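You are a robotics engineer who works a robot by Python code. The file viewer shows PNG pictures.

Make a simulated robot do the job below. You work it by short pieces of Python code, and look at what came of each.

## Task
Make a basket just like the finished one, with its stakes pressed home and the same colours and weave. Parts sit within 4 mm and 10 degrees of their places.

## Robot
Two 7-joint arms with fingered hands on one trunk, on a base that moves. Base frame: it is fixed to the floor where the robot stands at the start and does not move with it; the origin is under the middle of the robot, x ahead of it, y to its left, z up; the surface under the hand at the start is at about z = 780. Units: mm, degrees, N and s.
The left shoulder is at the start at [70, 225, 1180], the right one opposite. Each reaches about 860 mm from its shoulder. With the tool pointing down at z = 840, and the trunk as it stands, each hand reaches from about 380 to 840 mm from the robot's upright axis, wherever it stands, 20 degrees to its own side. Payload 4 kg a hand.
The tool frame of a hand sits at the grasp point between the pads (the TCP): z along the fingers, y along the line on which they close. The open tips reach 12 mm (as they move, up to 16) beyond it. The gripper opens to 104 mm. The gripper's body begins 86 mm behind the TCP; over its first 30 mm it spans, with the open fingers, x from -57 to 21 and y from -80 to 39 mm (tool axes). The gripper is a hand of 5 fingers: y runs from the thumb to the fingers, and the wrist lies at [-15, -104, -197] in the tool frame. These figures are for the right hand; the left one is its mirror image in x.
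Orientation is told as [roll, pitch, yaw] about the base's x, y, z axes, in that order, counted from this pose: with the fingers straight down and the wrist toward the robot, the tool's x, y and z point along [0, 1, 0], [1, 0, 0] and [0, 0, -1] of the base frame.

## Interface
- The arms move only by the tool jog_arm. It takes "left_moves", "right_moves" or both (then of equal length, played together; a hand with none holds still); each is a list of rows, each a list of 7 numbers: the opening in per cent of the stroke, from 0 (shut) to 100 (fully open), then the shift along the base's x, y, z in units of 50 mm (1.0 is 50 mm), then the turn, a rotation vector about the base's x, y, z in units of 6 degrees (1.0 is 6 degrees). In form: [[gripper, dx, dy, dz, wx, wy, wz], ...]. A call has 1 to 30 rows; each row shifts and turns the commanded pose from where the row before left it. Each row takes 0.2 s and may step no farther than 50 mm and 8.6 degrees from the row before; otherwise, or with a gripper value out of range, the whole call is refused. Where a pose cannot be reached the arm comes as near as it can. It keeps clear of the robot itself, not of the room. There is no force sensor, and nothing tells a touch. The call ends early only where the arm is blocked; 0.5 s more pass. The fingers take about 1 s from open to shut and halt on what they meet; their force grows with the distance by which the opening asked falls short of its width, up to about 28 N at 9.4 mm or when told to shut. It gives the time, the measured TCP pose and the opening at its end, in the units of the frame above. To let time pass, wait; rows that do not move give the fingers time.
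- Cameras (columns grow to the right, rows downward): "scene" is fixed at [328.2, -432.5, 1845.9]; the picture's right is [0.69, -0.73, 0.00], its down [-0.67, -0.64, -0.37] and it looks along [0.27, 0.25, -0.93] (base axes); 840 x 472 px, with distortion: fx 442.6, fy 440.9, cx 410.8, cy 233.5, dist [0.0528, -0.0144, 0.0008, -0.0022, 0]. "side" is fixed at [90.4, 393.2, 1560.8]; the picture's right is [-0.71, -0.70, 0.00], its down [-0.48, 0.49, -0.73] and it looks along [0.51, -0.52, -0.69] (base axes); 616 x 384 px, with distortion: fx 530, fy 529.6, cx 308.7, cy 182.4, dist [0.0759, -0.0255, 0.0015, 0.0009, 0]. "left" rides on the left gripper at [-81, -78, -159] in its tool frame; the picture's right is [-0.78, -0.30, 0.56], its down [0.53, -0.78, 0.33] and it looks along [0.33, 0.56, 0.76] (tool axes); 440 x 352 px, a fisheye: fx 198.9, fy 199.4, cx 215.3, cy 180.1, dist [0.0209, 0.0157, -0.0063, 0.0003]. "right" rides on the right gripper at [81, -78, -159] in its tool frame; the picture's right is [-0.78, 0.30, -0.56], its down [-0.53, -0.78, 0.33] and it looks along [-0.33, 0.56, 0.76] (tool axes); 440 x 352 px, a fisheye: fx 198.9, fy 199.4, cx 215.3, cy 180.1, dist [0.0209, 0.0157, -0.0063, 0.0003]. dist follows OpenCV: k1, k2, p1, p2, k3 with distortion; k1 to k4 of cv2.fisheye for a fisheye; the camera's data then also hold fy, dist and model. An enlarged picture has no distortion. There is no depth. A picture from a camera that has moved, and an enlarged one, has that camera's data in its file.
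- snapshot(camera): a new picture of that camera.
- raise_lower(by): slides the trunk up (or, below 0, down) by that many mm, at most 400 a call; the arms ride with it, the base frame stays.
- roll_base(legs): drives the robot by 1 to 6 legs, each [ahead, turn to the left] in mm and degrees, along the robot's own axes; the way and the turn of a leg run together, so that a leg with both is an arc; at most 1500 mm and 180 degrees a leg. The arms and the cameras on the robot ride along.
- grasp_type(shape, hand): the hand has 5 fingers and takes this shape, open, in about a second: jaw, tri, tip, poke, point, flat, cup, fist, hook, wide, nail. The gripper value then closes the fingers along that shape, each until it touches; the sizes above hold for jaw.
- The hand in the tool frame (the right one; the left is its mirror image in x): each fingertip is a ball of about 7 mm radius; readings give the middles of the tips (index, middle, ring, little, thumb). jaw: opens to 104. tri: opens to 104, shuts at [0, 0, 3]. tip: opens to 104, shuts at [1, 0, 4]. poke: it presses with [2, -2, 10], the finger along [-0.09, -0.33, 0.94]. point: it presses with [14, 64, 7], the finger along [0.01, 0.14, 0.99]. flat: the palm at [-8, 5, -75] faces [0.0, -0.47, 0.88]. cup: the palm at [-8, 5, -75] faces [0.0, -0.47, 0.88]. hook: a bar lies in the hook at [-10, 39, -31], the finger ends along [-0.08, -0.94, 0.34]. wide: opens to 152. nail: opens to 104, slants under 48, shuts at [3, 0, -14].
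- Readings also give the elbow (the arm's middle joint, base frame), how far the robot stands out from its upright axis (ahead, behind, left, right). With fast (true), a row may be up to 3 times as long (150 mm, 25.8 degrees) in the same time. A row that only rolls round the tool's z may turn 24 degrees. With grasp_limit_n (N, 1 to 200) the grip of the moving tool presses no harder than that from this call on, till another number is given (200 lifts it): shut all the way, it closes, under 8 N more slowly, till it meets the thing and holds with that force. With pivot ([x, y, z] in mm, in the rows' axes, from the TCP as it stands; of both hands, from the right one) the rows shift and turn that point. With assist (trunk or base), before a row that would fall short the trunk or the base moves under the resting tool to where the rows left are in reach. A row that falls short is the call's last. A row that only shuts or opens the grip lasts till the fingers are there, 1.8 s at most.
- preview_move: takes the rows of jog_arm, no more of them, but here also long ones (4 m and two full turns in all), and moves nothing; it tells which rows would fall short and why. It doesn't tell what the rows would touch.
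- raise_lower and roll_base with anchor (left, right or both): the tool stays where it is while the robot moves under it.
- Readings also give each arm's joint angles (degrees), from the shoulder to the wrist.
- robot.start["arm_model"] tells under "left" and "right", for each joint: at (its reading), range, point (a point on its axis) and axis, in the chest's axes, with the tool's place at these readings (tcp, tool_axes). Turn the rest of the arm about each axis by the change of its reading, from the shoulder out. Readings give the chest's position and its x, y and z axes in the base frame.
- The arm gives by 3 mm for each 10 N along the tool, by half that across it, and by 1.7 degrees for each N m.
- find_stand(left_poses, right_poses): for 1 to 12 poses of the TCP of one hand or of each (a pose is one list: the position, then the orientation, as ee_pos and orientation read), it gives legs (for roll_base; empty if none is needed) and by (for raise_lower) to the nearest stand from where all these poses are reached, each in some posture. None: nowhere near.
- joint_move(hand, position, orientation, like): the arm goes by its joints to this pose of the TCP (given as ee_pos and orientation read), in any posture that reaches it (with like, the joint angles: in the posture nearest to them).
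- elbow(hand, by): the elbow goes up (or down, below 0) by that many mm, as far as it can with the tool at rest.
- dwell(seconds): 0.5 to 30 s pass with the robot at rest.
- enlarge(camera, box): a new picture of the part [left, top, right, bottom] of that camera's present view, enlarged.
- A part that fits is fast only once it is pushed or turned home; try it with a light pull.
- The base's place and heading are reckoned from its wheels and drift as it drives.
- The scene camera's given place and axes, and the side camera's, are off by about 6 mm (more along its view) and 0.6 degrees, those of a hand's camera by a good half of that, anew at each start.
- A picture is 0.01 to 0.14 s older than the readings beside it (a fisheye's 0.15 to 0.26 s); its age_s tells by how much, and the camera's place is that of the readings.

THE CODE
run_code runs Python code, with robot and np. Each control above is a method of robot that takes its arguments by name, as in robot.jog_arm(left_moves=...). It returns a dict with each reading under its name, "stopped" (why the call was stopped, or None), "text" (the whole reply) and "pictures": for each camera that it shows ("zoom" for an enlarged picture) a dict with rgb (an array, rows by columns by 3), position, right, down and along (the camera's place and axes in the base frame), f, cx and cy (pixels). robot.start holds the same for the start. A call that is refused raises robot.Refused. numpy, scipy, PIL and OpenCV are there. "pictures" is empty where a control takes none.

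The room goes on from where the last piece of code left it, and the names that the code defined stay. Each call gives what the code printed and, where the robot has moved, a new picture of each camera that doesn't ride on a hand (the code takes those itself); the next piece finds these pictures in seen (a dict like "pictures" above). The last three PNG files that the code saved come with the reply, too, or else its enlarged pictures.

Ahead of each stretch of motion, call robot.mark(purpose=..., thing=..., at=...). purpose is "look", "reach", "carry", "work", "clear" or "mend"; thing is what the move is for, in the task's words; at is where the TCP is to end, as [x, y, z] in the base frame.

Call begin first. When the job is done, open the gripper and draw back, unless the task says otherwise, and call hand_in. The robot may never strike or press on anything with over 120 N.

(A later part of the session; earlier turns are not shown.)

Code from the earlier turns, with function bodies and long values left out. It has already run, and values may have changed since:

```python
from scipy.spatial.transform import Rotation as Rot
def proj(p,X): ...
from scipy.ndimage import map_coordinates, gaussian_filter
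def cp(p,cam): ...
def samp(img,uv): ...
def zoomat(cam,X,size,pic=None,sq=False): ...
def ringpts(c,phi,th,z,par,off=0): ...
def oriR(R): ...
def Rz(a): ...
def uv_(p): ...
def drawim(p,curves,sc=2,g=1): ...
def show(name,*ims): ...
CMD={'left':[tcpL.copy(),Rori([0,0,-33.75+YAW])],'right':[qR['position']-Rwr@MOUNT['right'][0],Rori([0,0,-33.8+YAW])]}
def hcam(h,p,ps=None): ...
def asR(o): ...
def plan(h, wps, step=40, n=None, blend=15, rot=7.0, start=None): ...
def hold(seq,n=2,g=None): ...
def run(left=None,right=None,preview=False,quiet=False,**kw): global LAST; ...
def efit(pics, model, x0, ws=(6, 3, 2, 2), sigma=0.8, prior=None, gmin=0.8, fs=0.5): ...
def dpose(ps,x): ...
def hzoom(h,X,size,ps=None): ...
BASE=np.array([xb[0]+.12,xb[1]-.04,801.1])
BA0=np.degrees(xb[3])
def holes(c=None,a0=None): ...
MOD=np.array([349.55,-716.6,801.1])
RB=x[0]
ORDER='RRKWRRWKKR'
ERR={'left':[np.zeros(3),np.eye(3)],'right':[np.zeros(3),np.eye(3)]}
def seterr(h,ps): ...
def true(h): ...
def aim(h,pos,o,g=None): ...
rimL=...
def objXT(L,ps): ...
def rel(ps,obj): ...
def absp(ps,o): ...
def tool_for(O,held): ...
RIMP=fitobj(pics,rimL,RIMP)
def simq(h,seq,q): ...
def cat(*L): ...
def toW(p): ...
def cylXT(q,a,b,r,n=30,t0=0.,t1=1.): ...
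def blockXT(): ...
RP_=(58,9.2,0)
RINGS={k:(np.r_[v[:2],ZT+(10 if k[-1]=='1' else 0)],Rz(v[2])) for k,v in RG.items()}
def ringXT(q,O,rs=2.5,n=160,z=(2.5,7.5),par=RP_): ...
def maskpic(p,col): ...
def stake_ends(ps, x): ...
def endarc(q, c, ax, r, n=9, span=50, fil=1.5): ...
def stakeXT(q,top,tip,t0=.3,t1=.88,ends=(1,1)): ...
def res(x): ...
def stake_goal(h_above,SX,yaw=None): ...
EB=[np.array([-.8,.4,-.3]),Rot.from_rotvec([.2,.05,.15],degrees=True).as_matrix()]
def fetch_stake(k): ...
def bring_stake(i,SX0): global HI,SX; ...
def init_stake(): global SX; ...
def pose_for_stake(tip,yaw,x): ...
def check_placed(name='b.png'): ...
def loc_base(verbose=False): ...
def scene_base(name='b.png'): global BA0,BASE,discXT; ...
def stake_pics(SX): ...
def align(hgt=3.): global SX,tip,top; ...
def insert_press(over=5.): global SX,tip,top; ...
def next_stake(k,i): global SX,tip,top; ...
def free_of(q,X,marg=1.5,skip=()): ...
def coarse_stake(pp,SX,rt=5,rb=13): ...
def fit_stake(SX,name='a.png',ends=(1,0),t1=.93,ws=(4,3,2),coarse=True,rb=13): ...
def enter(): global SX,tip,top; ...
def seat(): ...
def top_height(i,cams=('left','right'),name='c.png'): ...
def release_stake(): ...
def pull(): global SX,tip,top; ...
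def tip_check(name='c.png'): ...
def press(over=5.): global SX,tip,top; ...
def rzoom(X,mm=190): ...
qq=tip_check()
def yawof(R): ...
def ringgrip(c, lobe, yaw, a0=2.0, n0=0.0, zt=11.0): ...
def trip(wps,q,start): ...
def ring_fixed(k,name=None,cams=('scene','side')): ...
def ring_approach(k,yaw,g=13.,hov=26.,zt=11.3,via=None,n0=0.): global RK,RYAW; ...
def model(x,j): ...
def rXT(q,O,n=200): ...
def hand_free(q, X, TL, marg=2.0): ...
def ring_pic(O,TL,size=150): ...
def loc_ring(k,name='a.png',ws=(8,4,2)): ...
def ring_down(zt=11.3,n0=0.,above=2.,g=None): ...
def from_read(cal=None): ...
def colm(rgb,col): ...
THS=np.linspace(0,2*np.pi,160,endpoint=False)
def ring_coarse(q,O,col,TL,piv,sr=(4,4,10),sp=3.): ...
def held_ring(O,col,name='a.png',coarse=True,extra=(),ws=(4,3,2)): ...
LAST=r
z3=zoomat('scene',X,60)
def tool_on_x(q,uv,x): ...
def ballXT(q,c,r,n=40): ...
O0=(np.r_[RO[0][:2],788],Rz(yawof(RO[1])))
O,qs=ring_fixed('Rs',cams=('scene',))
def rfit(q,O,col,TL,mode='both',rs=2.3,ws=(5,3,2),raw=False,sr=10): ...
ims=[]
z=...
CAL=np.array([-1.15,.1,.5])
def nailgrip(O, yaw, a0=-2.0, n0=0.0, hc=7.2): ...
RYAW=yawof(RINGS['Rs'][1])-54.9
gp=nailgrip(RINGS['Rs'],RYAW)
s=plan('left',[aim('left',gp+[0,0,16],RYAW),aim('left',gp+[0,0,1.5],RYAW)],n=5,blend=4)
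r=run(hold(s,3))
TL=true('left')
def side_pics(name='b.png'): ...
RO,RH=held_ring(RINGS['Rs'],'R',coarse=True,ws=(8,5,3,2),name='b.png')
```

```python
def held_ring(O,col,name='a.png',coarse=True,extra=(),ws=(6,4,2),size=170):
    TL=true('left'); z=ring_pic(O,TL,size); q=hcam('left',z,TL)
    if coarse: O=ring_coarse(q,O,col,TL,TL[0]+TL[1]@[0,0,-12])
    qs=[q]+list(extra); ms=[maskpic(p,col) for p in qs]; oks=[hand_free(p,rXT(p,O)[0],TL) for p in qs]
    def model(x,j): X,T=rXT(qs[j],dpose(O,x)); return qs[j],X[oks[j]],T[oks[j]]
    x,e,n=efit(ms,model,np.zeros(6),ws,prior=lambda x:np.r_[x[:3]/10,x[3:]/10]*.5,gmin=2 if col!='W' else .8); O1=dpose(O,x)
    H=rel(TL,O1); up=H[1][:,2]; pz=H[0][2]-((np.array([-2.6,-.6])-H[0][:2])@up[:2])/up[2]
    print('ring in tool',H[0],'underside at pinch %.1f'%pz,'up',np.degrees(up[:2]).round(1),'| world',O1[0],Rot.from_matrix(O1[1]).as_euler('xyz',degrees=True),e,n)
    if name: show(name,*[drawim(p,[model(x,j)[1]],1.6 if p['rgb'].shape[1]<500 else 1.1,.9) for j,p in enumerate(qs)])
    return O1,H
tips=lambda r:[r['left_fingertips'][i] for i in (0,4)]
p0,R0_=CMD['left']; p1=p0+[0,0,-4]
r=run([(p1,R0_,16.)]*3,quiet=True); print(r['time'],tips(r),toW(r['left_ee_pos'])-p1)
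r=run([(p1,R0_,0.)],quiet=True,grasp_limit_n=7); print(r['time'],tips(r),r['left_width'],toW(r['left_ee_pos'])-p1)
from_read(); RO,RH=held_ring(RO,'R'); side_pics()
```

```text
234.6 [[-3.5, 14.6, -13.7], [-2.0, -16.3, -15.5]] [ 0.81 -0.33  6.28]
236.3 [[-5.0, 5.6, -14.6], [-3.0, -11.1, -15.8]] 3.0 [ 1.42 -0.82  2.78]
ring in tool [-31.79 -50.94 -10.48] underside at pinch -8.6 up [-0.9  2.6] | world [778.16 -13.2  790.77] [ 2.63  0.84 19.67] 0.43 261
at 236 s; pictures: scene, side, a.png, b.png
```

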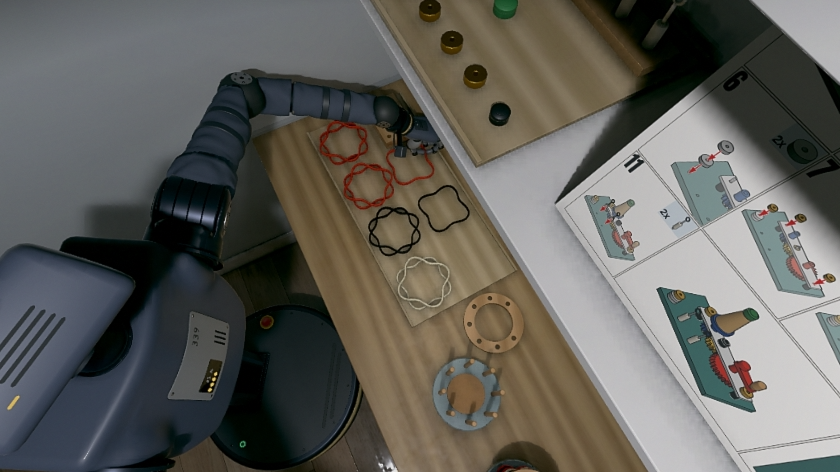

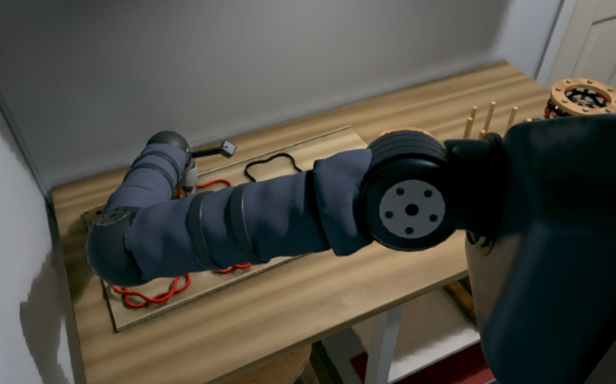

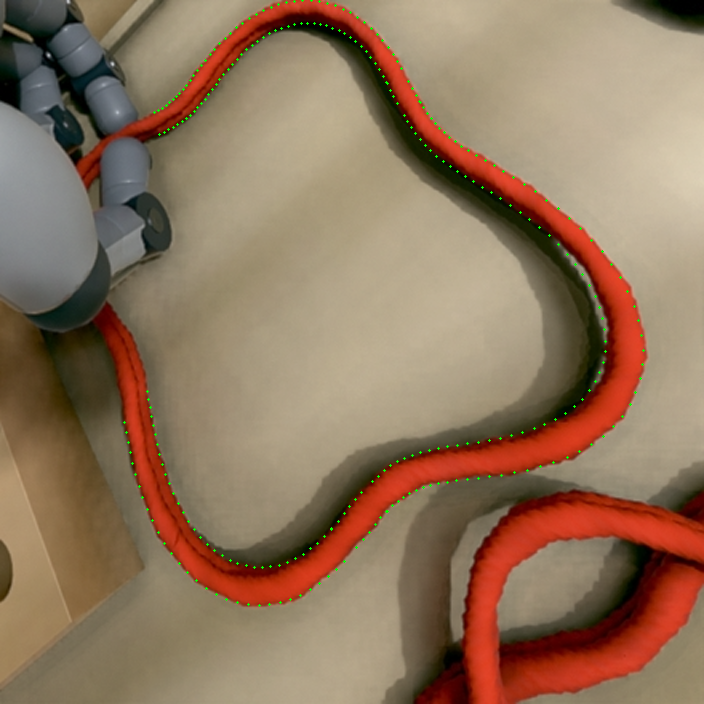

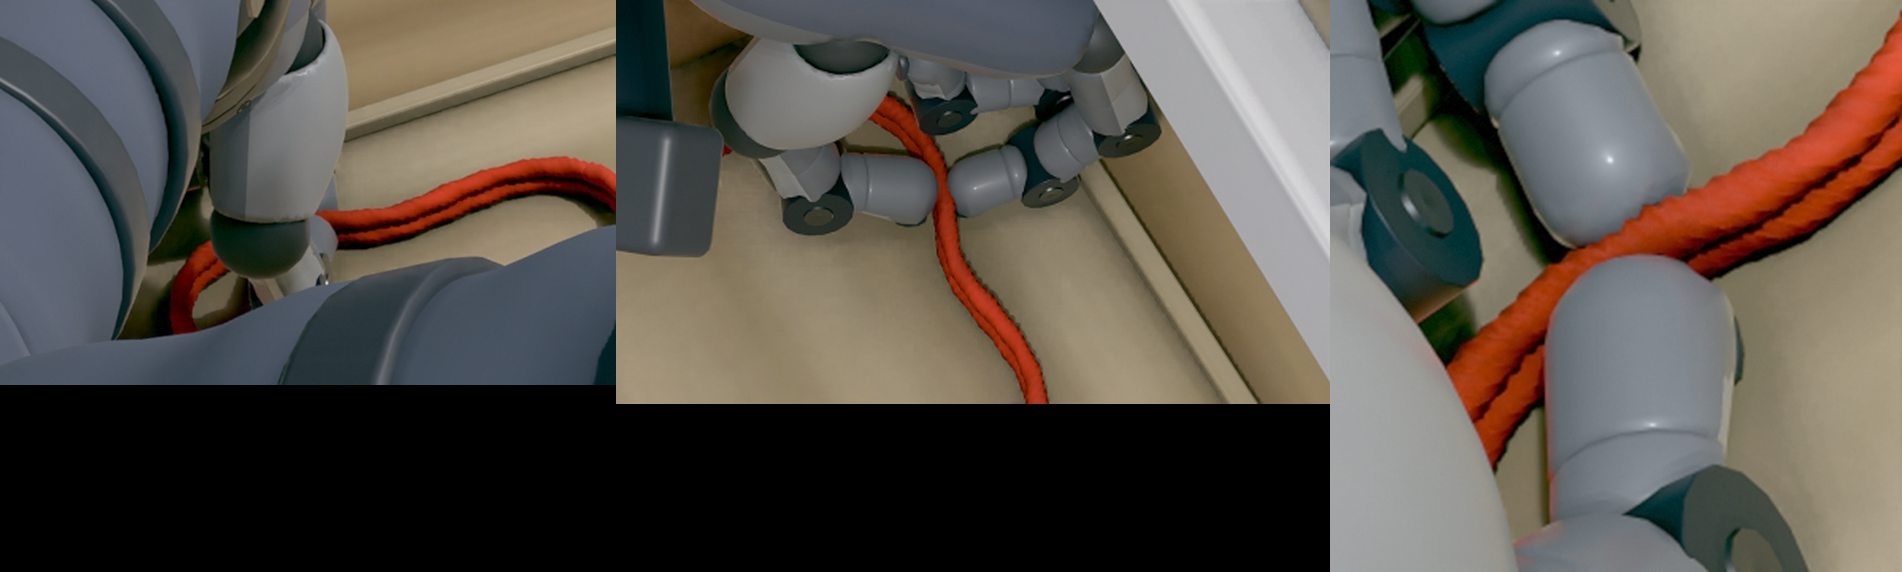

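```python
p0,R0_=CMD['left']; robot.mark(purpose='carry',thing='red weaver ring',at=list(p0+[0,0,44]))
r=run([(p0+[0,0,dz],R0_,0.) for dz in (8,16,24,34,44,44,44)],quiet=True); print(r['time'],tips(r),r['left_width'])
from_read(); RO,RH=held_ring(absp(true('left'),RH),'R'); side_pics()
r=robot.snapshot(camera='left'); print(r['time']); RO,RH=held_ring(RO,'R',coarse=False,name=None)
```

```text
237.9 [[-3.7, 5.5, -14.3], [-2.0, -10.3, -15.2]] 1.0
ring in tool [-30.1  -52.   -10.96] underside at pinch -7.4 up [-3.5  5.8] | world [778.74 -10.7  832.44] [ 6.76  0.81 17.87] 0.64 279
Traceback (most recent call last):
  File "code122", line 4, in <module>
    r=robot.snapshot(camera='left'); print(r['time']); RO,RH=held_ring(RO,'R',coarse=False,name=None)
                                           ~^^^^^^^^
KeyError: 'time'
at 238 s; pictures: scene, side, a.png, b.png
```

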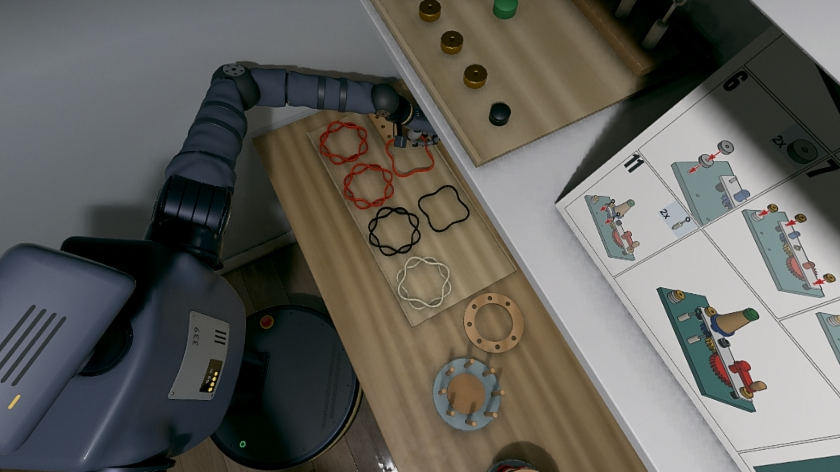

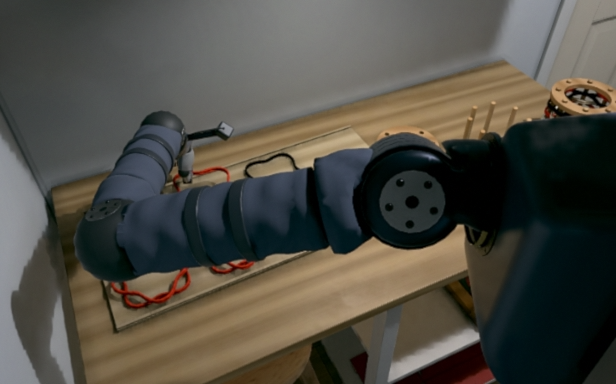

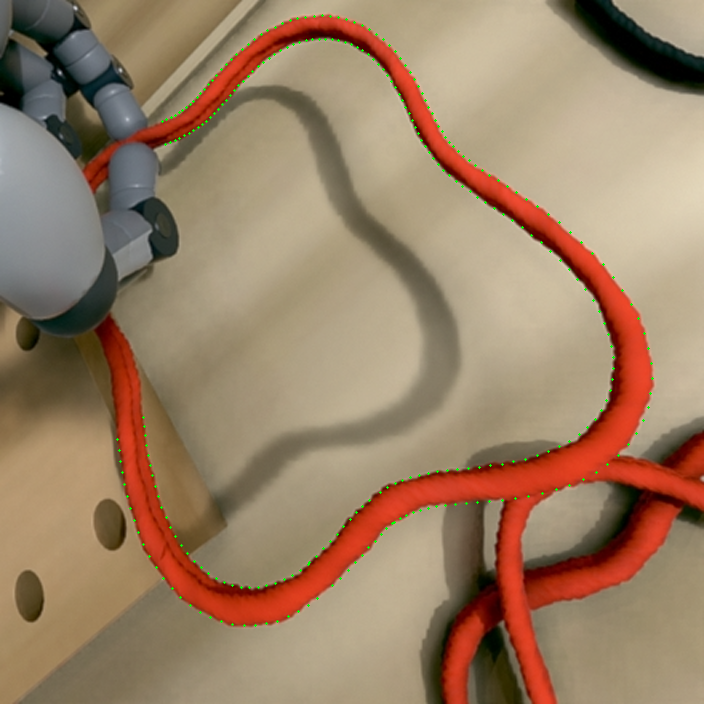

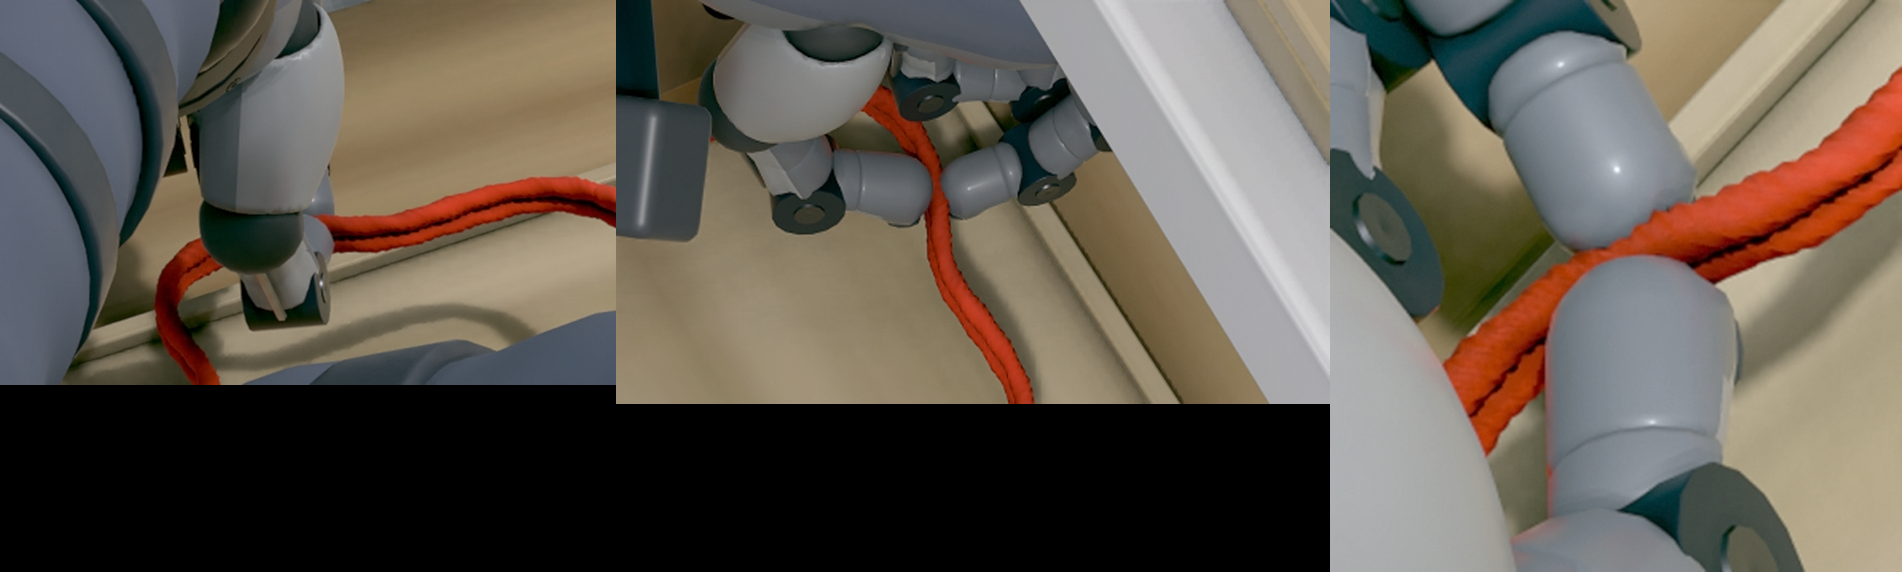

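```python
RO,RH=held_ring(RO,'R',coarse=False,name=None)
RO,RH=held_ring(RO,'R',coarse=False,name='a.png',size=150)
print(robot.snapshot(camera='left')['text'][:600])
```

```text
ring in tool [-30.1  -52.   -10.96] underside at pinch -7.4 up [-3.5  5.8] | world [778.74 -10.7  832.44] [ 6.76  0.81 17.87] 0.63 280
ring in tool [-30.1  -52.   -10.96] underside at pinch -7.4 up [-3.5  5.8] | world [778.74 -10.7  832.44] [ 6.76  0.81 17.87] 0.66 232
taken
at 238 s; pictures: a.png
```

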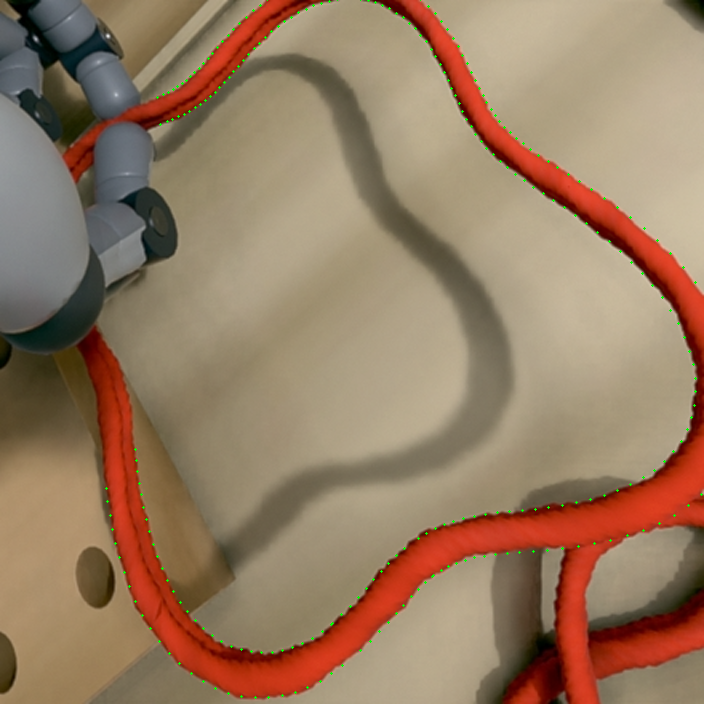

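```python
def ringXT(q,O,rs=2.3,n=160,z=(2.8,7.2),par=RP_):
    th=np.linspace(0,2*np.pi,n,endpoint=False); c=ringpts((0,0),0,th,0,par); t=ringpts((0,0),0,th+.003,0,par)-c
    c=c@O[1].T+O[0]; t=t@O[1].T; t/=np.linalg.norm(t,axis=1)[:,None]; up=O[1][:,2]
    s=np.cross(t,c+5*up-q['position']); s/=np.linalg.norm(s,axis=1)[:,None]; k=np.tanh((s@up)/.02)[:,None]*(z[1]-z[0])/2; zm=(z[0]+z[1])/2
    X=np.vstack([c+(zm+k)*up+rs*s,c+(zm-k)*up-rs*s]); return X,X+np.vstack([t,t])*.3
RO,RH=held_ring(RO,'R',coarse=False,name=None)
RO,RH=held_ring(RO,'R',coarse=False,name='a.png',size=185)
q=cp(zoomat('side',RO[0],130),'d'); q3=cp(zoomat('scene',RO[0],110),'s'); show('b.png',drawim(q,[rXT(q,RO)[0]],1.4,.9),drawim(q3,[rXT(q3,RO)[0]],1.1,.9))
```

```text
ring in tool [-30.11 -52.04 -11.16] underside at pinch -7.0 up [-2.9  6.2] | world [778.69 -10.68 832.64] [ 6.67  1.47 17.88] 0.63 277
ring in tool [-30.09 -52.02 -11.15] underside at pinch -7.1 up [-3.   6.1] | world [778.72 -10.68 832.63] [ 6.7   1.35 17.95] 0.62 283
at 238 s; pictures: a.png, b.png
```

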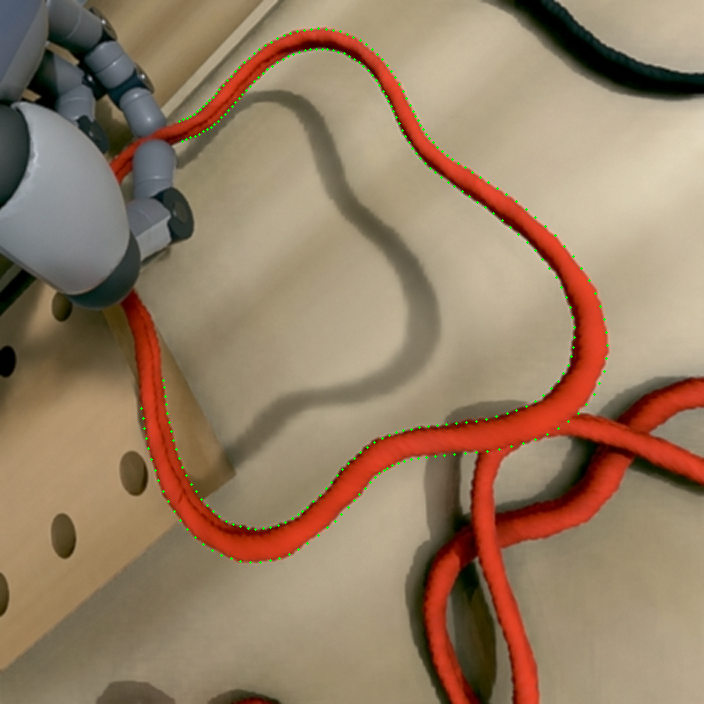

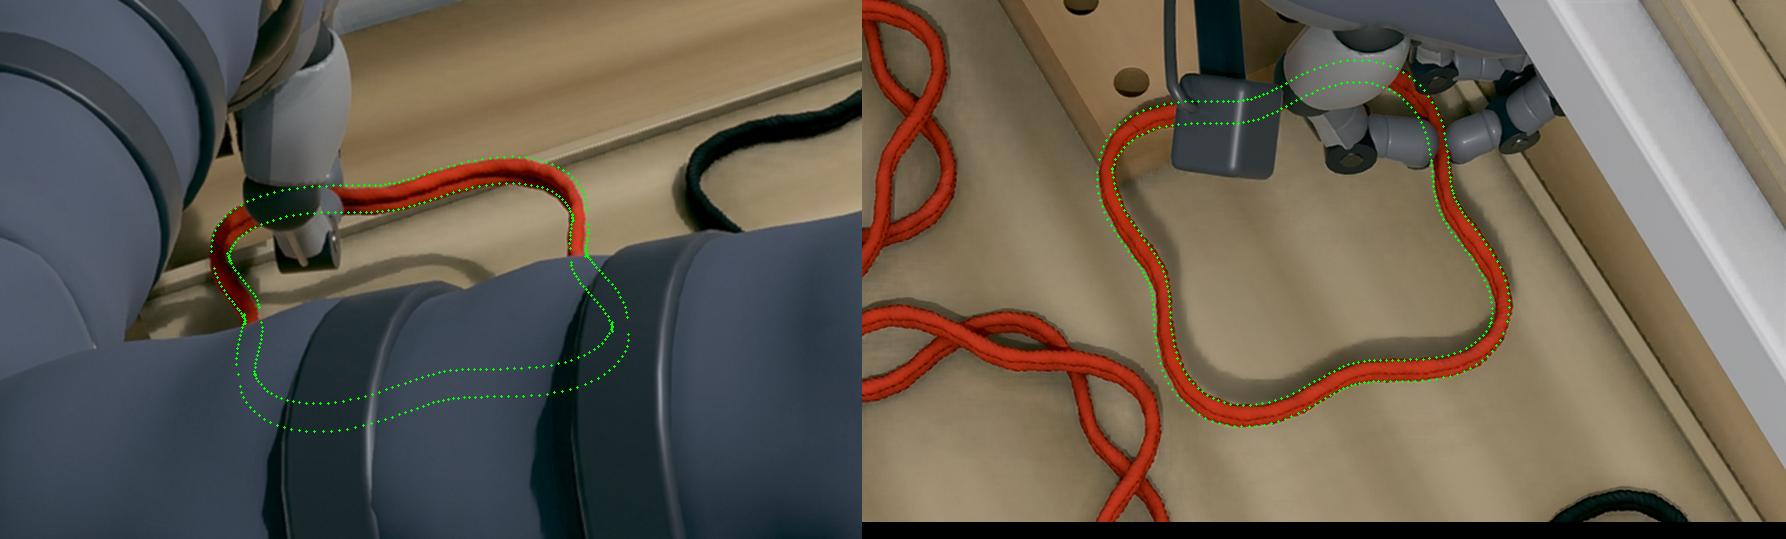

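```python
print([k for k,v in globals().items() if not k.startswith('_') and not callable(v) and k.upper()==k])
for k in ('MC','MA0','MODEL','MB','MS','MA'):
    if k in globals(): print(k,globals()[k])
M=np.array([349.6,-716.6,860]); z=hzoom('right',M,110,true('right')); q=hcam('right',z,true('right')); z3=zoomat('scene',M+[0,0,30],140); q3=cp(z3,'s')
show('a.png',drawim(q,[],2,.8),drawim(q3,[],1.1,.8))
```

```text
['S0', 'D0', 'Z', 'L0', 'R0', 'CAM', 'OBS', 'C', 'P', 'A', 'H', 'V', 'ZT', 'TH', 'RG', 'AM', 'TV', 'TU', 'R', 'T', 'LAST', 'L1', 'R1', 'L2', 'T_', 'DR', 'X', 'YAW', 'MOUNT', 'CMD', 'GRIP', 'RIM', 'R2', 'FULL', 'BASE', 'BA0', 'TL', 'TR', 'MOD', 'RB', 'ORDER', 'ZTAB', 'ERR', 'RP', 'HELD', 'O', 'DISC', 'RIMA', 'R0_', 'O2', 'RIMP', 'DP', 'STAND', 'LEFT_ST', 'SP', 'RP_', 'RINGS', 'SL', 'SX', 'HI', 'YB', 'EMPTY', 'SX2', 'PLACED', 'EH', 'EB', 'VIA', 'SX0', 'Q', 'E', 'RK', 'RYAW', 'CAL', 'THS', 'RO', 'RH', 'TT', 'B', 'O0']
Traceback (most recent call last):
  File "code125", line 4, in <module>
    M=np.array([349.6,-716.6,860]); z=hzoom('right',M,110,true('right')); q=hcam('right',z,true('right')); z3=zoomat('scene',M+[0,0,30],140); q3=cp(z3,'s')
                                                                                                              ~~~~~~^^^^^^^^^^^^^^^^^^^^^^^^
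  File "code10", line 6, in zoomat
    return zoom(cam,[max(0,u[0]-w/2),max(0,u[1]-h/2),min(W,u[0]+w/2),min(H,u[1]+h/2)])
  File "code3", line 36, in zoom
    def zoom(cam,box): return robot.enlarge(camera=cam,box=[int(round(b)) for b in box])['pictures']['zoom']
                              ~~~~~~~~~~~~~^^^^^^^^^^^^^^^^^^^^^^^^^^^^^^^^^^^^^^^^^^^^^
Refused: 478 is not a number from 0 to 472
at 238 s; pictures: 859_zoom.png
```

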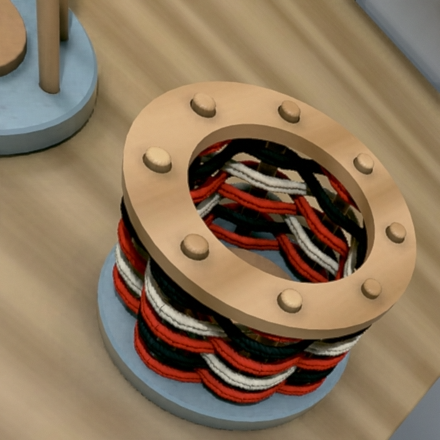

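```python
print('MOD',MOD if np.size(MOD)<30 else np.shape(MOD)); print('ORDER',ORDER); print('RB',RB if np.size(RB)<30 else '')
z=hzoom('right',M,84,true('right')); q=hcam('right',z,true('right'))
mh=lambda x:np.array([[x[0]+58.1*np.cos(np.radians(x[2]-45*i)),x[1]+58.1*np.sin(np.radians(x[2]-45*i)),917.] for i in range(8)])
best=min((efit([q],lambda x,j:(q,*cat(*[endarc(q,h,np.array([0,0,1.]),4.95,11,80) for h in mh(x)])),[349.6,-716.6,a],(8,4,2)) for a in range(0,45,5)),key=lambda r:r[1]/r[2]**2); print(best)
xm=best[0]; cur=[]
for lvl in (0,1):
    P_=ringpts(xm[:2],np.radians(xm[2]+45*lvl),THS,801.1+10*lvl+5,(58,9.2,0)); d=(q['position']-M)[:2]; d/=np.linalg.norm(d); cur.append(P_[(P_[:,:2]-xm[:2])@d>10])
show('a.png',drawim(q,cur+[mh(xm)],2.2,.8))
```

```text
MOD [ 349.55 -716.6   801.1 ]
ORDER RRKWRRWKKR
RB 76.03148774295997
(array([ 349.38, -718.6 ,   20.06]), 0.89, 69)
at 238 s; pictures: a.png
```

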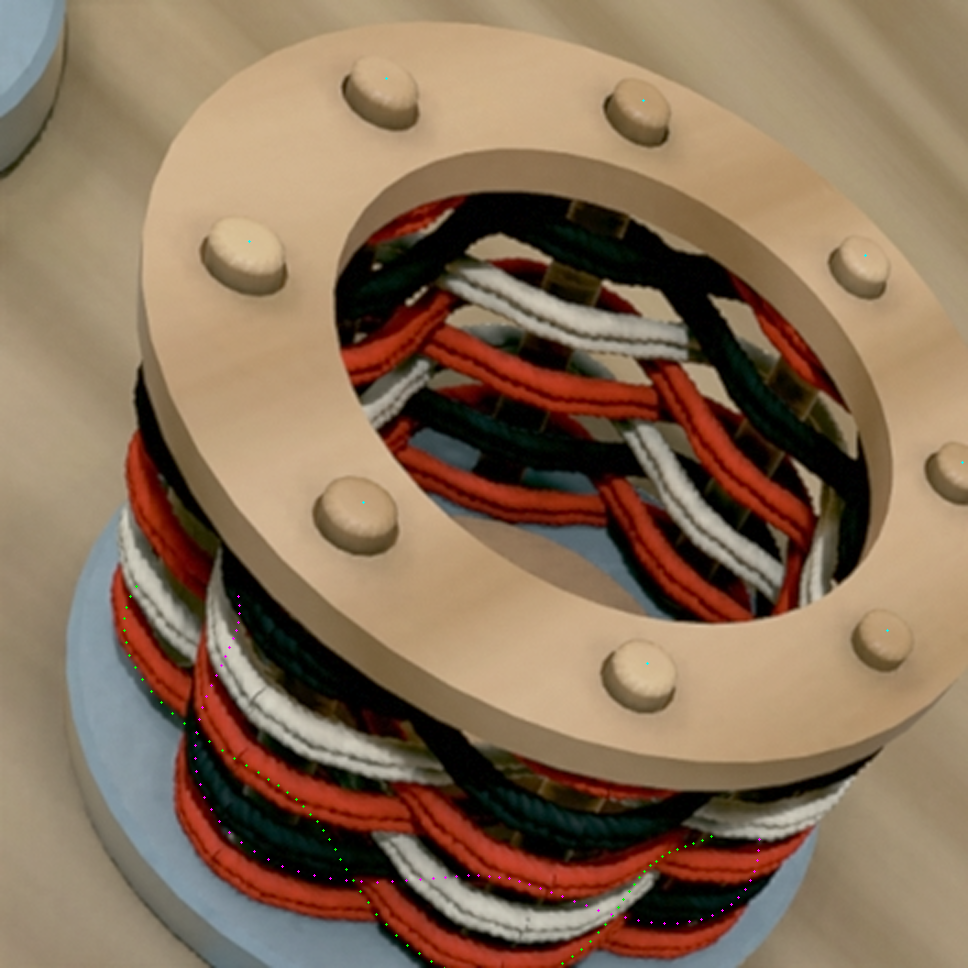

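```python
def rectify(qs,c,z,half=80,res=.25):
    g=np.arange(-half,half,res); Xg,Yg=np.meshgrid(g,-g); P_=np.c_[Xg.ravel()+c[0],Yg.ravel()+c[1],np.full(Xg.size,z)]
    acc=0
    for q in qs: acc=acc+samp(np.asarray(q['rgb'],float),proj(q,P_).reshape(len(g),len(g),2))
    return acc/len(qs)
def enh(im,k=14):
    L=im.mean(2); d=gaussian_filter(L,1.2)-gaussian_filter(L,14); return np.clip(128+d*k,0,255).astype(np.uint8)[...,None].repeat(3,2)
q3s=[cp(zoomat('scene',BASE,130),'s') for i in range(4)]
qr=[hcam('right',hzoom('right',np.r_[M[:2],830],84,true('right')),true('right')) for i in range(4)]
a=rectify(q3s,BASE,801.1); b=rectify(qr,M,801.1); c=rectify(qr,M,910.5)
show('a.png',enh(a,25),enh(b,14),enh(c,14))
```

```text
at 238 s; pictures: a.png
```

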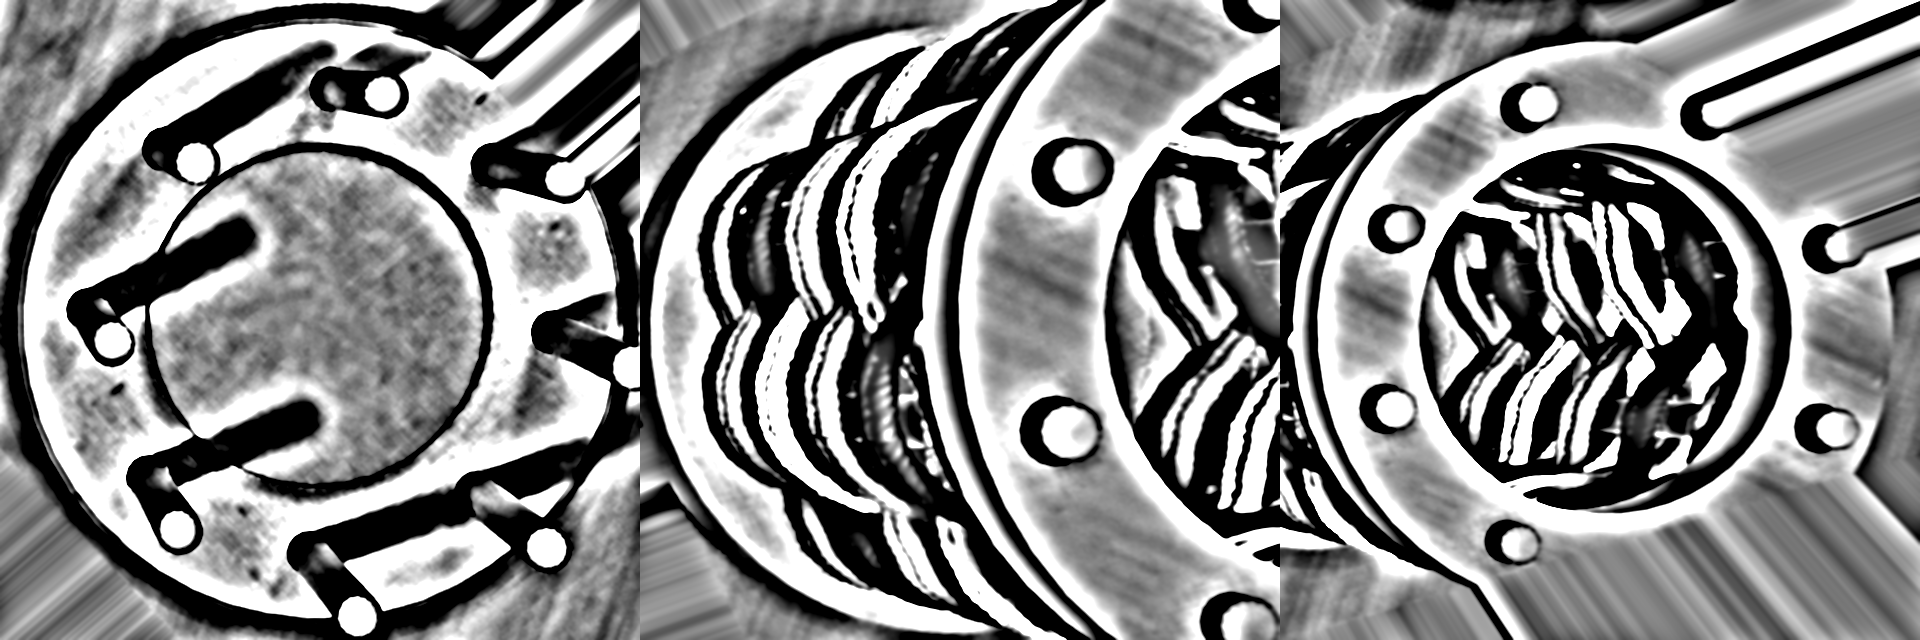

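```python
a=rectify([qq[0]],holes()[7]+[5,-5,0],801.1,half=40,res=.125); 
def enh2(im,k,s0=1.5,s1=8):
    L=im.mean(2); d=gaussian_filter(L,s0)-gaussian_filter(L,s1); return np.clip(128+d*k,0,255).astype(np.uint8)[...,None].repeat(3,2)
b=rectify(q3s,BASE,801.1,half=80,res=.25)
show('a.png',enh2(a,50),enh2(b,50,1.,4))
```

```text
at 238 s; pictures: a.png
```

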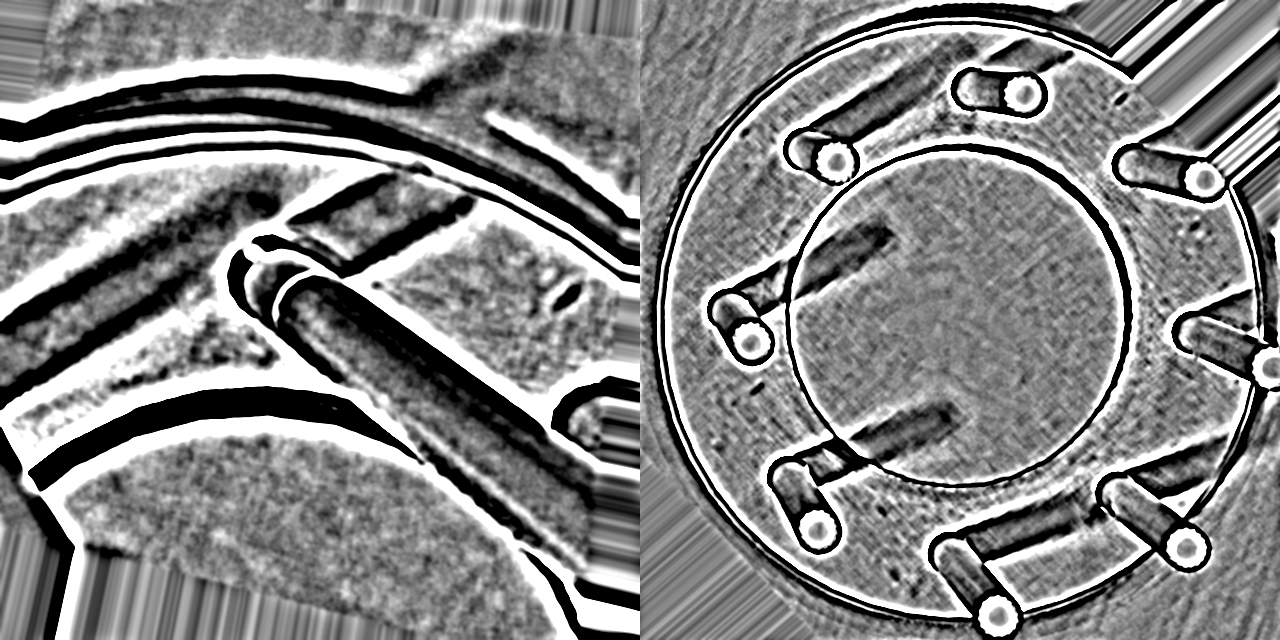

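```python
LEVEL=0; TOPZ=917.1; CNAME={'R':'red','K':'black','W':'white'}
def ring_goal(zu,H=None,level=None):
    H=RH if H is None else H; level=LEVEL if level is None else level; want=-102. if level%2==0 else -57.
    c=[tool_for((np.r_[BASE[:2],zu],Rz(BA0+45*level+90*k)),H) for k in range(4)]
    return min(c,key=lambda t:abs((oriR(t[1])[2]-want+180)%360-180))
def check_arm(s):
    o=simq('left',s,LAST['left_joint angles']); Q=np.array([x[0] for x in o]); um=max(uv_(x[1])[0] for x in o); zm=min(x[1][2] for x in o)
    print('rows',len(s),'elbow u max %.0f z min %.0f q4 max %.0f q6 min %.0f'%(um,zm,Q[:,3].max(),Q[:,5].min()),'end',Q[-1].round(0)); assert um<440 and zm>890 and Q[:,3].max()<143 and Q[:,5].min()>-114
def ring_carry(pre=None,hov=9.,via=(),go=True):
    ERR['left']=[EB[0].copy(),EB[1].copy()]; gp,gR=ring_goal(TOPZ+hov); g=aim('left',gp,gR)
    robot.mark(purpose='carry',thing=CNAME[RK[0]]+' weaver ring',at=list(ring_goal(max(801.1+10*LEVEL,TOPZ-30))[0]))
    st=pre[-1] if pre else (*CMD['left'],0.); p0=st[0]; d=(p0-gp)[:2]; D=np.linalg.norm(d); d/=D; dR=Rot.from_matrix(g[1]@st[1].T).as_rotvec()
    part=lambda f:Rot.from_rotvec(dR*f).as_matrix()@st[1]
    wps=list(via)+[(np.r_[gp[:2]+d*min(190,D*.7),gp[2]+12],part(.6),None),(np.r_[gp[:2]+d*25,gp[2]+10],part(.98),None),g]
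    s=(pre or [])+plan('left',wps,step=40,blend=16,start=st); check_arm(s)
    low=min((absp((x[0],x[1]),RH)[0][2] for x in s if np.linalg.norm((absp((x[0],x[1]),RH)[0]-BASE)[:2])<150)); print('lowest near the stakes',low-TOPZ); assert low-TOPZ>6
    if not go: return s
    s=hold(s,3)
    for i in range(0,len(s),30): r=run(s[i:i+30],quiet=True); assert not r['stopped']
    print(r['time'],tips(r),r['left_width'])
def hand_free(q,X,TL,marg=2.):
    ft=np.array(LAST['left_fingertips'])
    caps=[(ft[4],ft[4]+[0,-22,-9],9.),(ft[4]+[0,-22,-9],np.array([0,-45,-58.]),12.),(np.array([0,-45,-62.]),np.array([5,-60,-110.]),22.),(ft[0],ft[0]+[0,16,-8],8.),(ft[0]+[0,16,-8],ft[0]+[0,34,-30],9.5),(np.array([9.5,-4,-45.]),np.array([9.5,4,-33.]),9.5),(np.array([9.5,4,-33.]),np.array([9.5,28,-45.]),9.5),(np.array([25,0,-45.]),np.array([25,28,-55.]),11.),(np.array([10,10,-100.]),np.array([20,-50,-130.]),35.)]
    c=TL[1].T@(q['position']-TL[0]); P=(X-TL[0])@TL[1]; ok=np.ones(len(X),bool); d=P-c; L=np.linalg.norm(d,axis=1); d/=L[:,None]
    for a,b,r in caps:
        for t in np.linspace(0,1,8):
            s=a+(b-a)*t-c; al=d@s; ok&=~((np.sqrt(np.maximum(s@s-al**2,0))<r+marg)&(al<L+r))
    return ok
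def topsXT(q,down=45.):
    H=holes(); return cat(*[cylXT(q,H[i]+[0,0,113.5],H[i]+[0,0,116-down],4.95,10) for i in range(8)],*[endarc(q,H[i]+[0,0,116],np.array([0,0,1.]),4.95,15,85) for i in range(8)])
def ring_free(q,X,O,marg=4.):
    c=ringpts((0,0),0,np.linspace(0,2*np.pi,300),5,RP_)@O[1].T+O[0]-q['position']; d=X-q['position']; L=np.linalg.norm(d,axis=1); d=d/L[:,None]; al=d@c.T
    return ~((np.sqrt(np.maximum((c*c).sum(1)[None]-al**2,0))<2.5+marg)&(al<L[:,None]+8)).any(1)
def loc_tops(h,O=None,ws=(9,6,3,1.5),z=None,verbose=True):
    ps=true(h); z=z if z is not None else (hzoom('left',BASE+[0,0,112],170,ps) if h=='left' else rzoom(BASE+[0,0,105],170)); q=hcam(h,z,ps); down=np.clip(116-10*LEVEL-3,10,45)
    X=topsXT(q,down)[0]; ok=hand_free(q,X,true('left')) if h=='left' else np.ones(len(X),bool)
    if O is not None: ok&=ring_free(q,X,O,2.)
    z2=hzoom(h,RIMP[0],120 if h=='left' else 74,ps); rx=objXT(rimL,RIMP); rx=(rx[0][::4],rx[1][::4])
    def model(x,j):
        if j: return (hcam(h,z2,dpose(ps,x)),*rx)
        q=hcam(h,z,dpose(ps,x)); X,T=topsXT(q,down); return q,X[ok],T[ok]
    x,e,n=efit([z] if h=='left' else [z,z2],model,np.zeros(6),ws,prior=lambda x:np.r_[x[:3]/20,x[3:]/.3*.5],gmin=.6); seterr(h,dpose(ps,x))
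    if verbose: print(h,'err',ERR[h][0],Rot.from_matrix(ERR[h][1]).as_rotvec(degrees=True),e,n,'of',ok.sum())
    return model(x,0)
def ring_off(O):
    a=(yawof(O[1])-BA0-45*LEVEL+45)%90-45; return np.r_[(O[0]-BASE)[:2],O[0][2]-TOPZ,np.degrees(O[1][:2,2]),a]
def ring_over(coarse=True,name='a.png'):
    global RO,RH
    col=RK[0]; ERR['left']=[toW(LAST['left_ee_pos'])+CALB-CMD['left'][0],ERR['left'][1]]
    RO,RH=held_ring(absp(true('left'),RH),col,name=None,coarse=coarse)
    qL,XL,_=loc_tops('left',RO); RO=absp(true('left'),RH); qR,XR,_=loc_tops('right',RO)
    print('ring off [x,y,height over tops | lean x,y | turn]',ring_off(RO).round(2))
    show(name,drawim(qL,[rXT(qL,RO)[0][hand_free(qL,rXT(qL,RO)[0],true('left'))],XL],1.9,.9),drawim(qR,[rXT(qR,RO,120)[0],XR[::2]],1.9,.9))
CALB=np.array([-.5,-.4,-.3])
ring_carry(); ring_over()
```

```text
rows 20 elbow u max 408 z min 987 q4 max 113 q6 min -79 end [ 55.  11. -47.  78.  52. -68.  -4.]
lowest near the stakes 9.082409306895556
243.0 [[-4.3, 5.0, -13.4], [-2.8, -10.2, -16.0]] 2.2
ring in tool [-31.85 -51.02  -9.79] underside at pinch -7.3 up [-4.9  5.6] | world [ 434.96 -513.01  926.66] [  0.64  -1.79 -45.4 ] 0.6 293
left err [ 0.73 -2.37  2.58] [ 0.06 -0.19 -0.12] 0.24 156 of 175
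right err [-0.23  0.44 -1.42] [ 0.   -0.07 -0.03] 0.29 205 of 214
ring off [x,y,height over tops | lean x,y | turn] [-0.22 -3.45 10.5  -1.95  0.97  2.13]
at 243 s; pictures: scene, side, a.png
```

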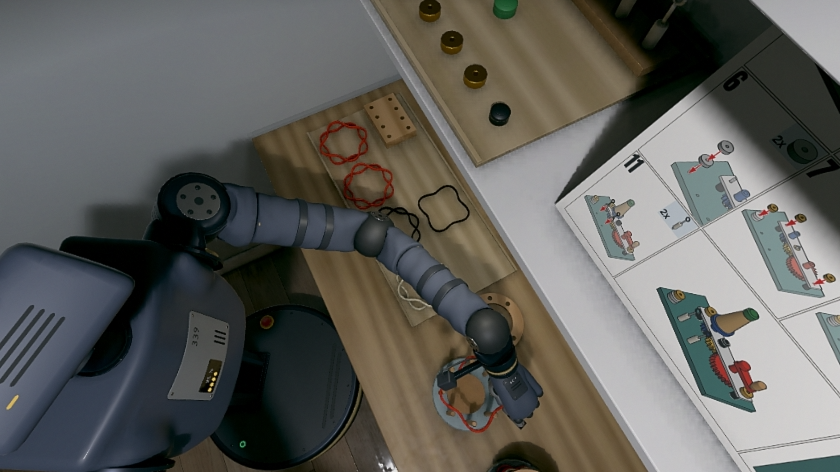

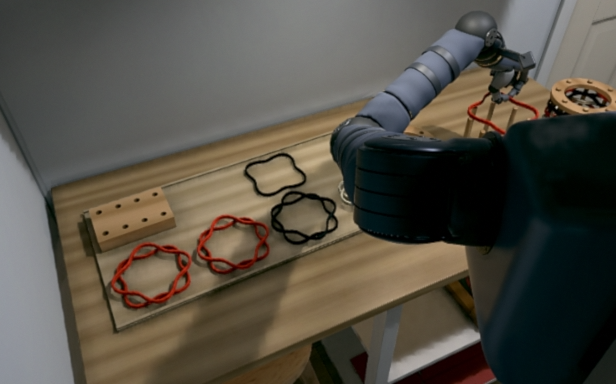

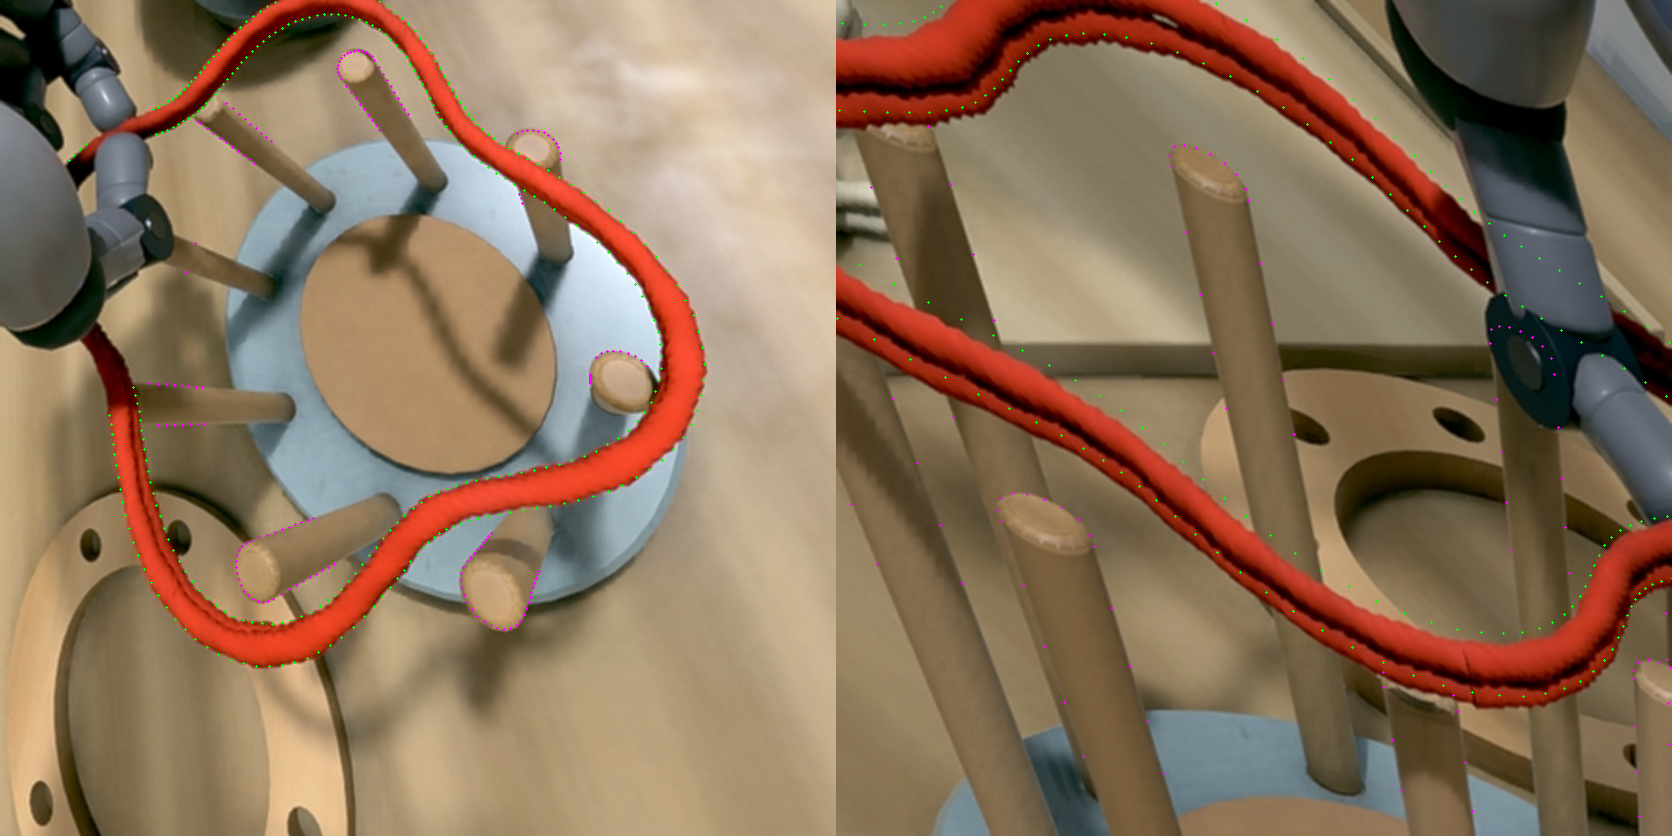

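```python
TL=true('left'); zL=ring_pic(RO,TL,180); qL=hcam('left',zL,TL)
zs=[rzoom(RO[0]+d,150) for d in ([-25,25,0],[25,-25,0])]; qs=[qL]+[hcam('right',z,true('right')) for z in zs]+[cp(zoomat('scene',RO[0],120),'s')]
ms=[maskpic(p,'R') for p in qs]; oks=[hand_free(p,rXT(p,RO)[0],TL) for p in qs]
def model(x,j): X,T=ringXT(qs[j],dpose(RO,x),x[8],200,z=(5-x[9],5+x[9]),par=(x[6],x[7],0)); return qs[j],X[oks[j]],T[oks[j]]
x,e,n=efit(ms,model,[0,0,-1,0,0,0,58,9.2,2.3,2.2],(14,9,6,3),gmin=2); print(x,e,n); print(ring_off(dpose(RO,x)).round(2))
show('a.png',*[drawim(qs[j],[model(x,j)[1]],1.45,.9) for j in range(3)]); show('b.png',drawim(qs[3],[model(x,3)[1]],1.45,.9))
```

```text
[-0.48  0.1  -1.21 -0.22 -0.67 -0.05 58.09  9.32  2.23  2.13] 0.59 1019
[-0.7  -3.35  9.29 -2.62  1.2   2.08]
at 243 s; pictures: a.png, b.png
```

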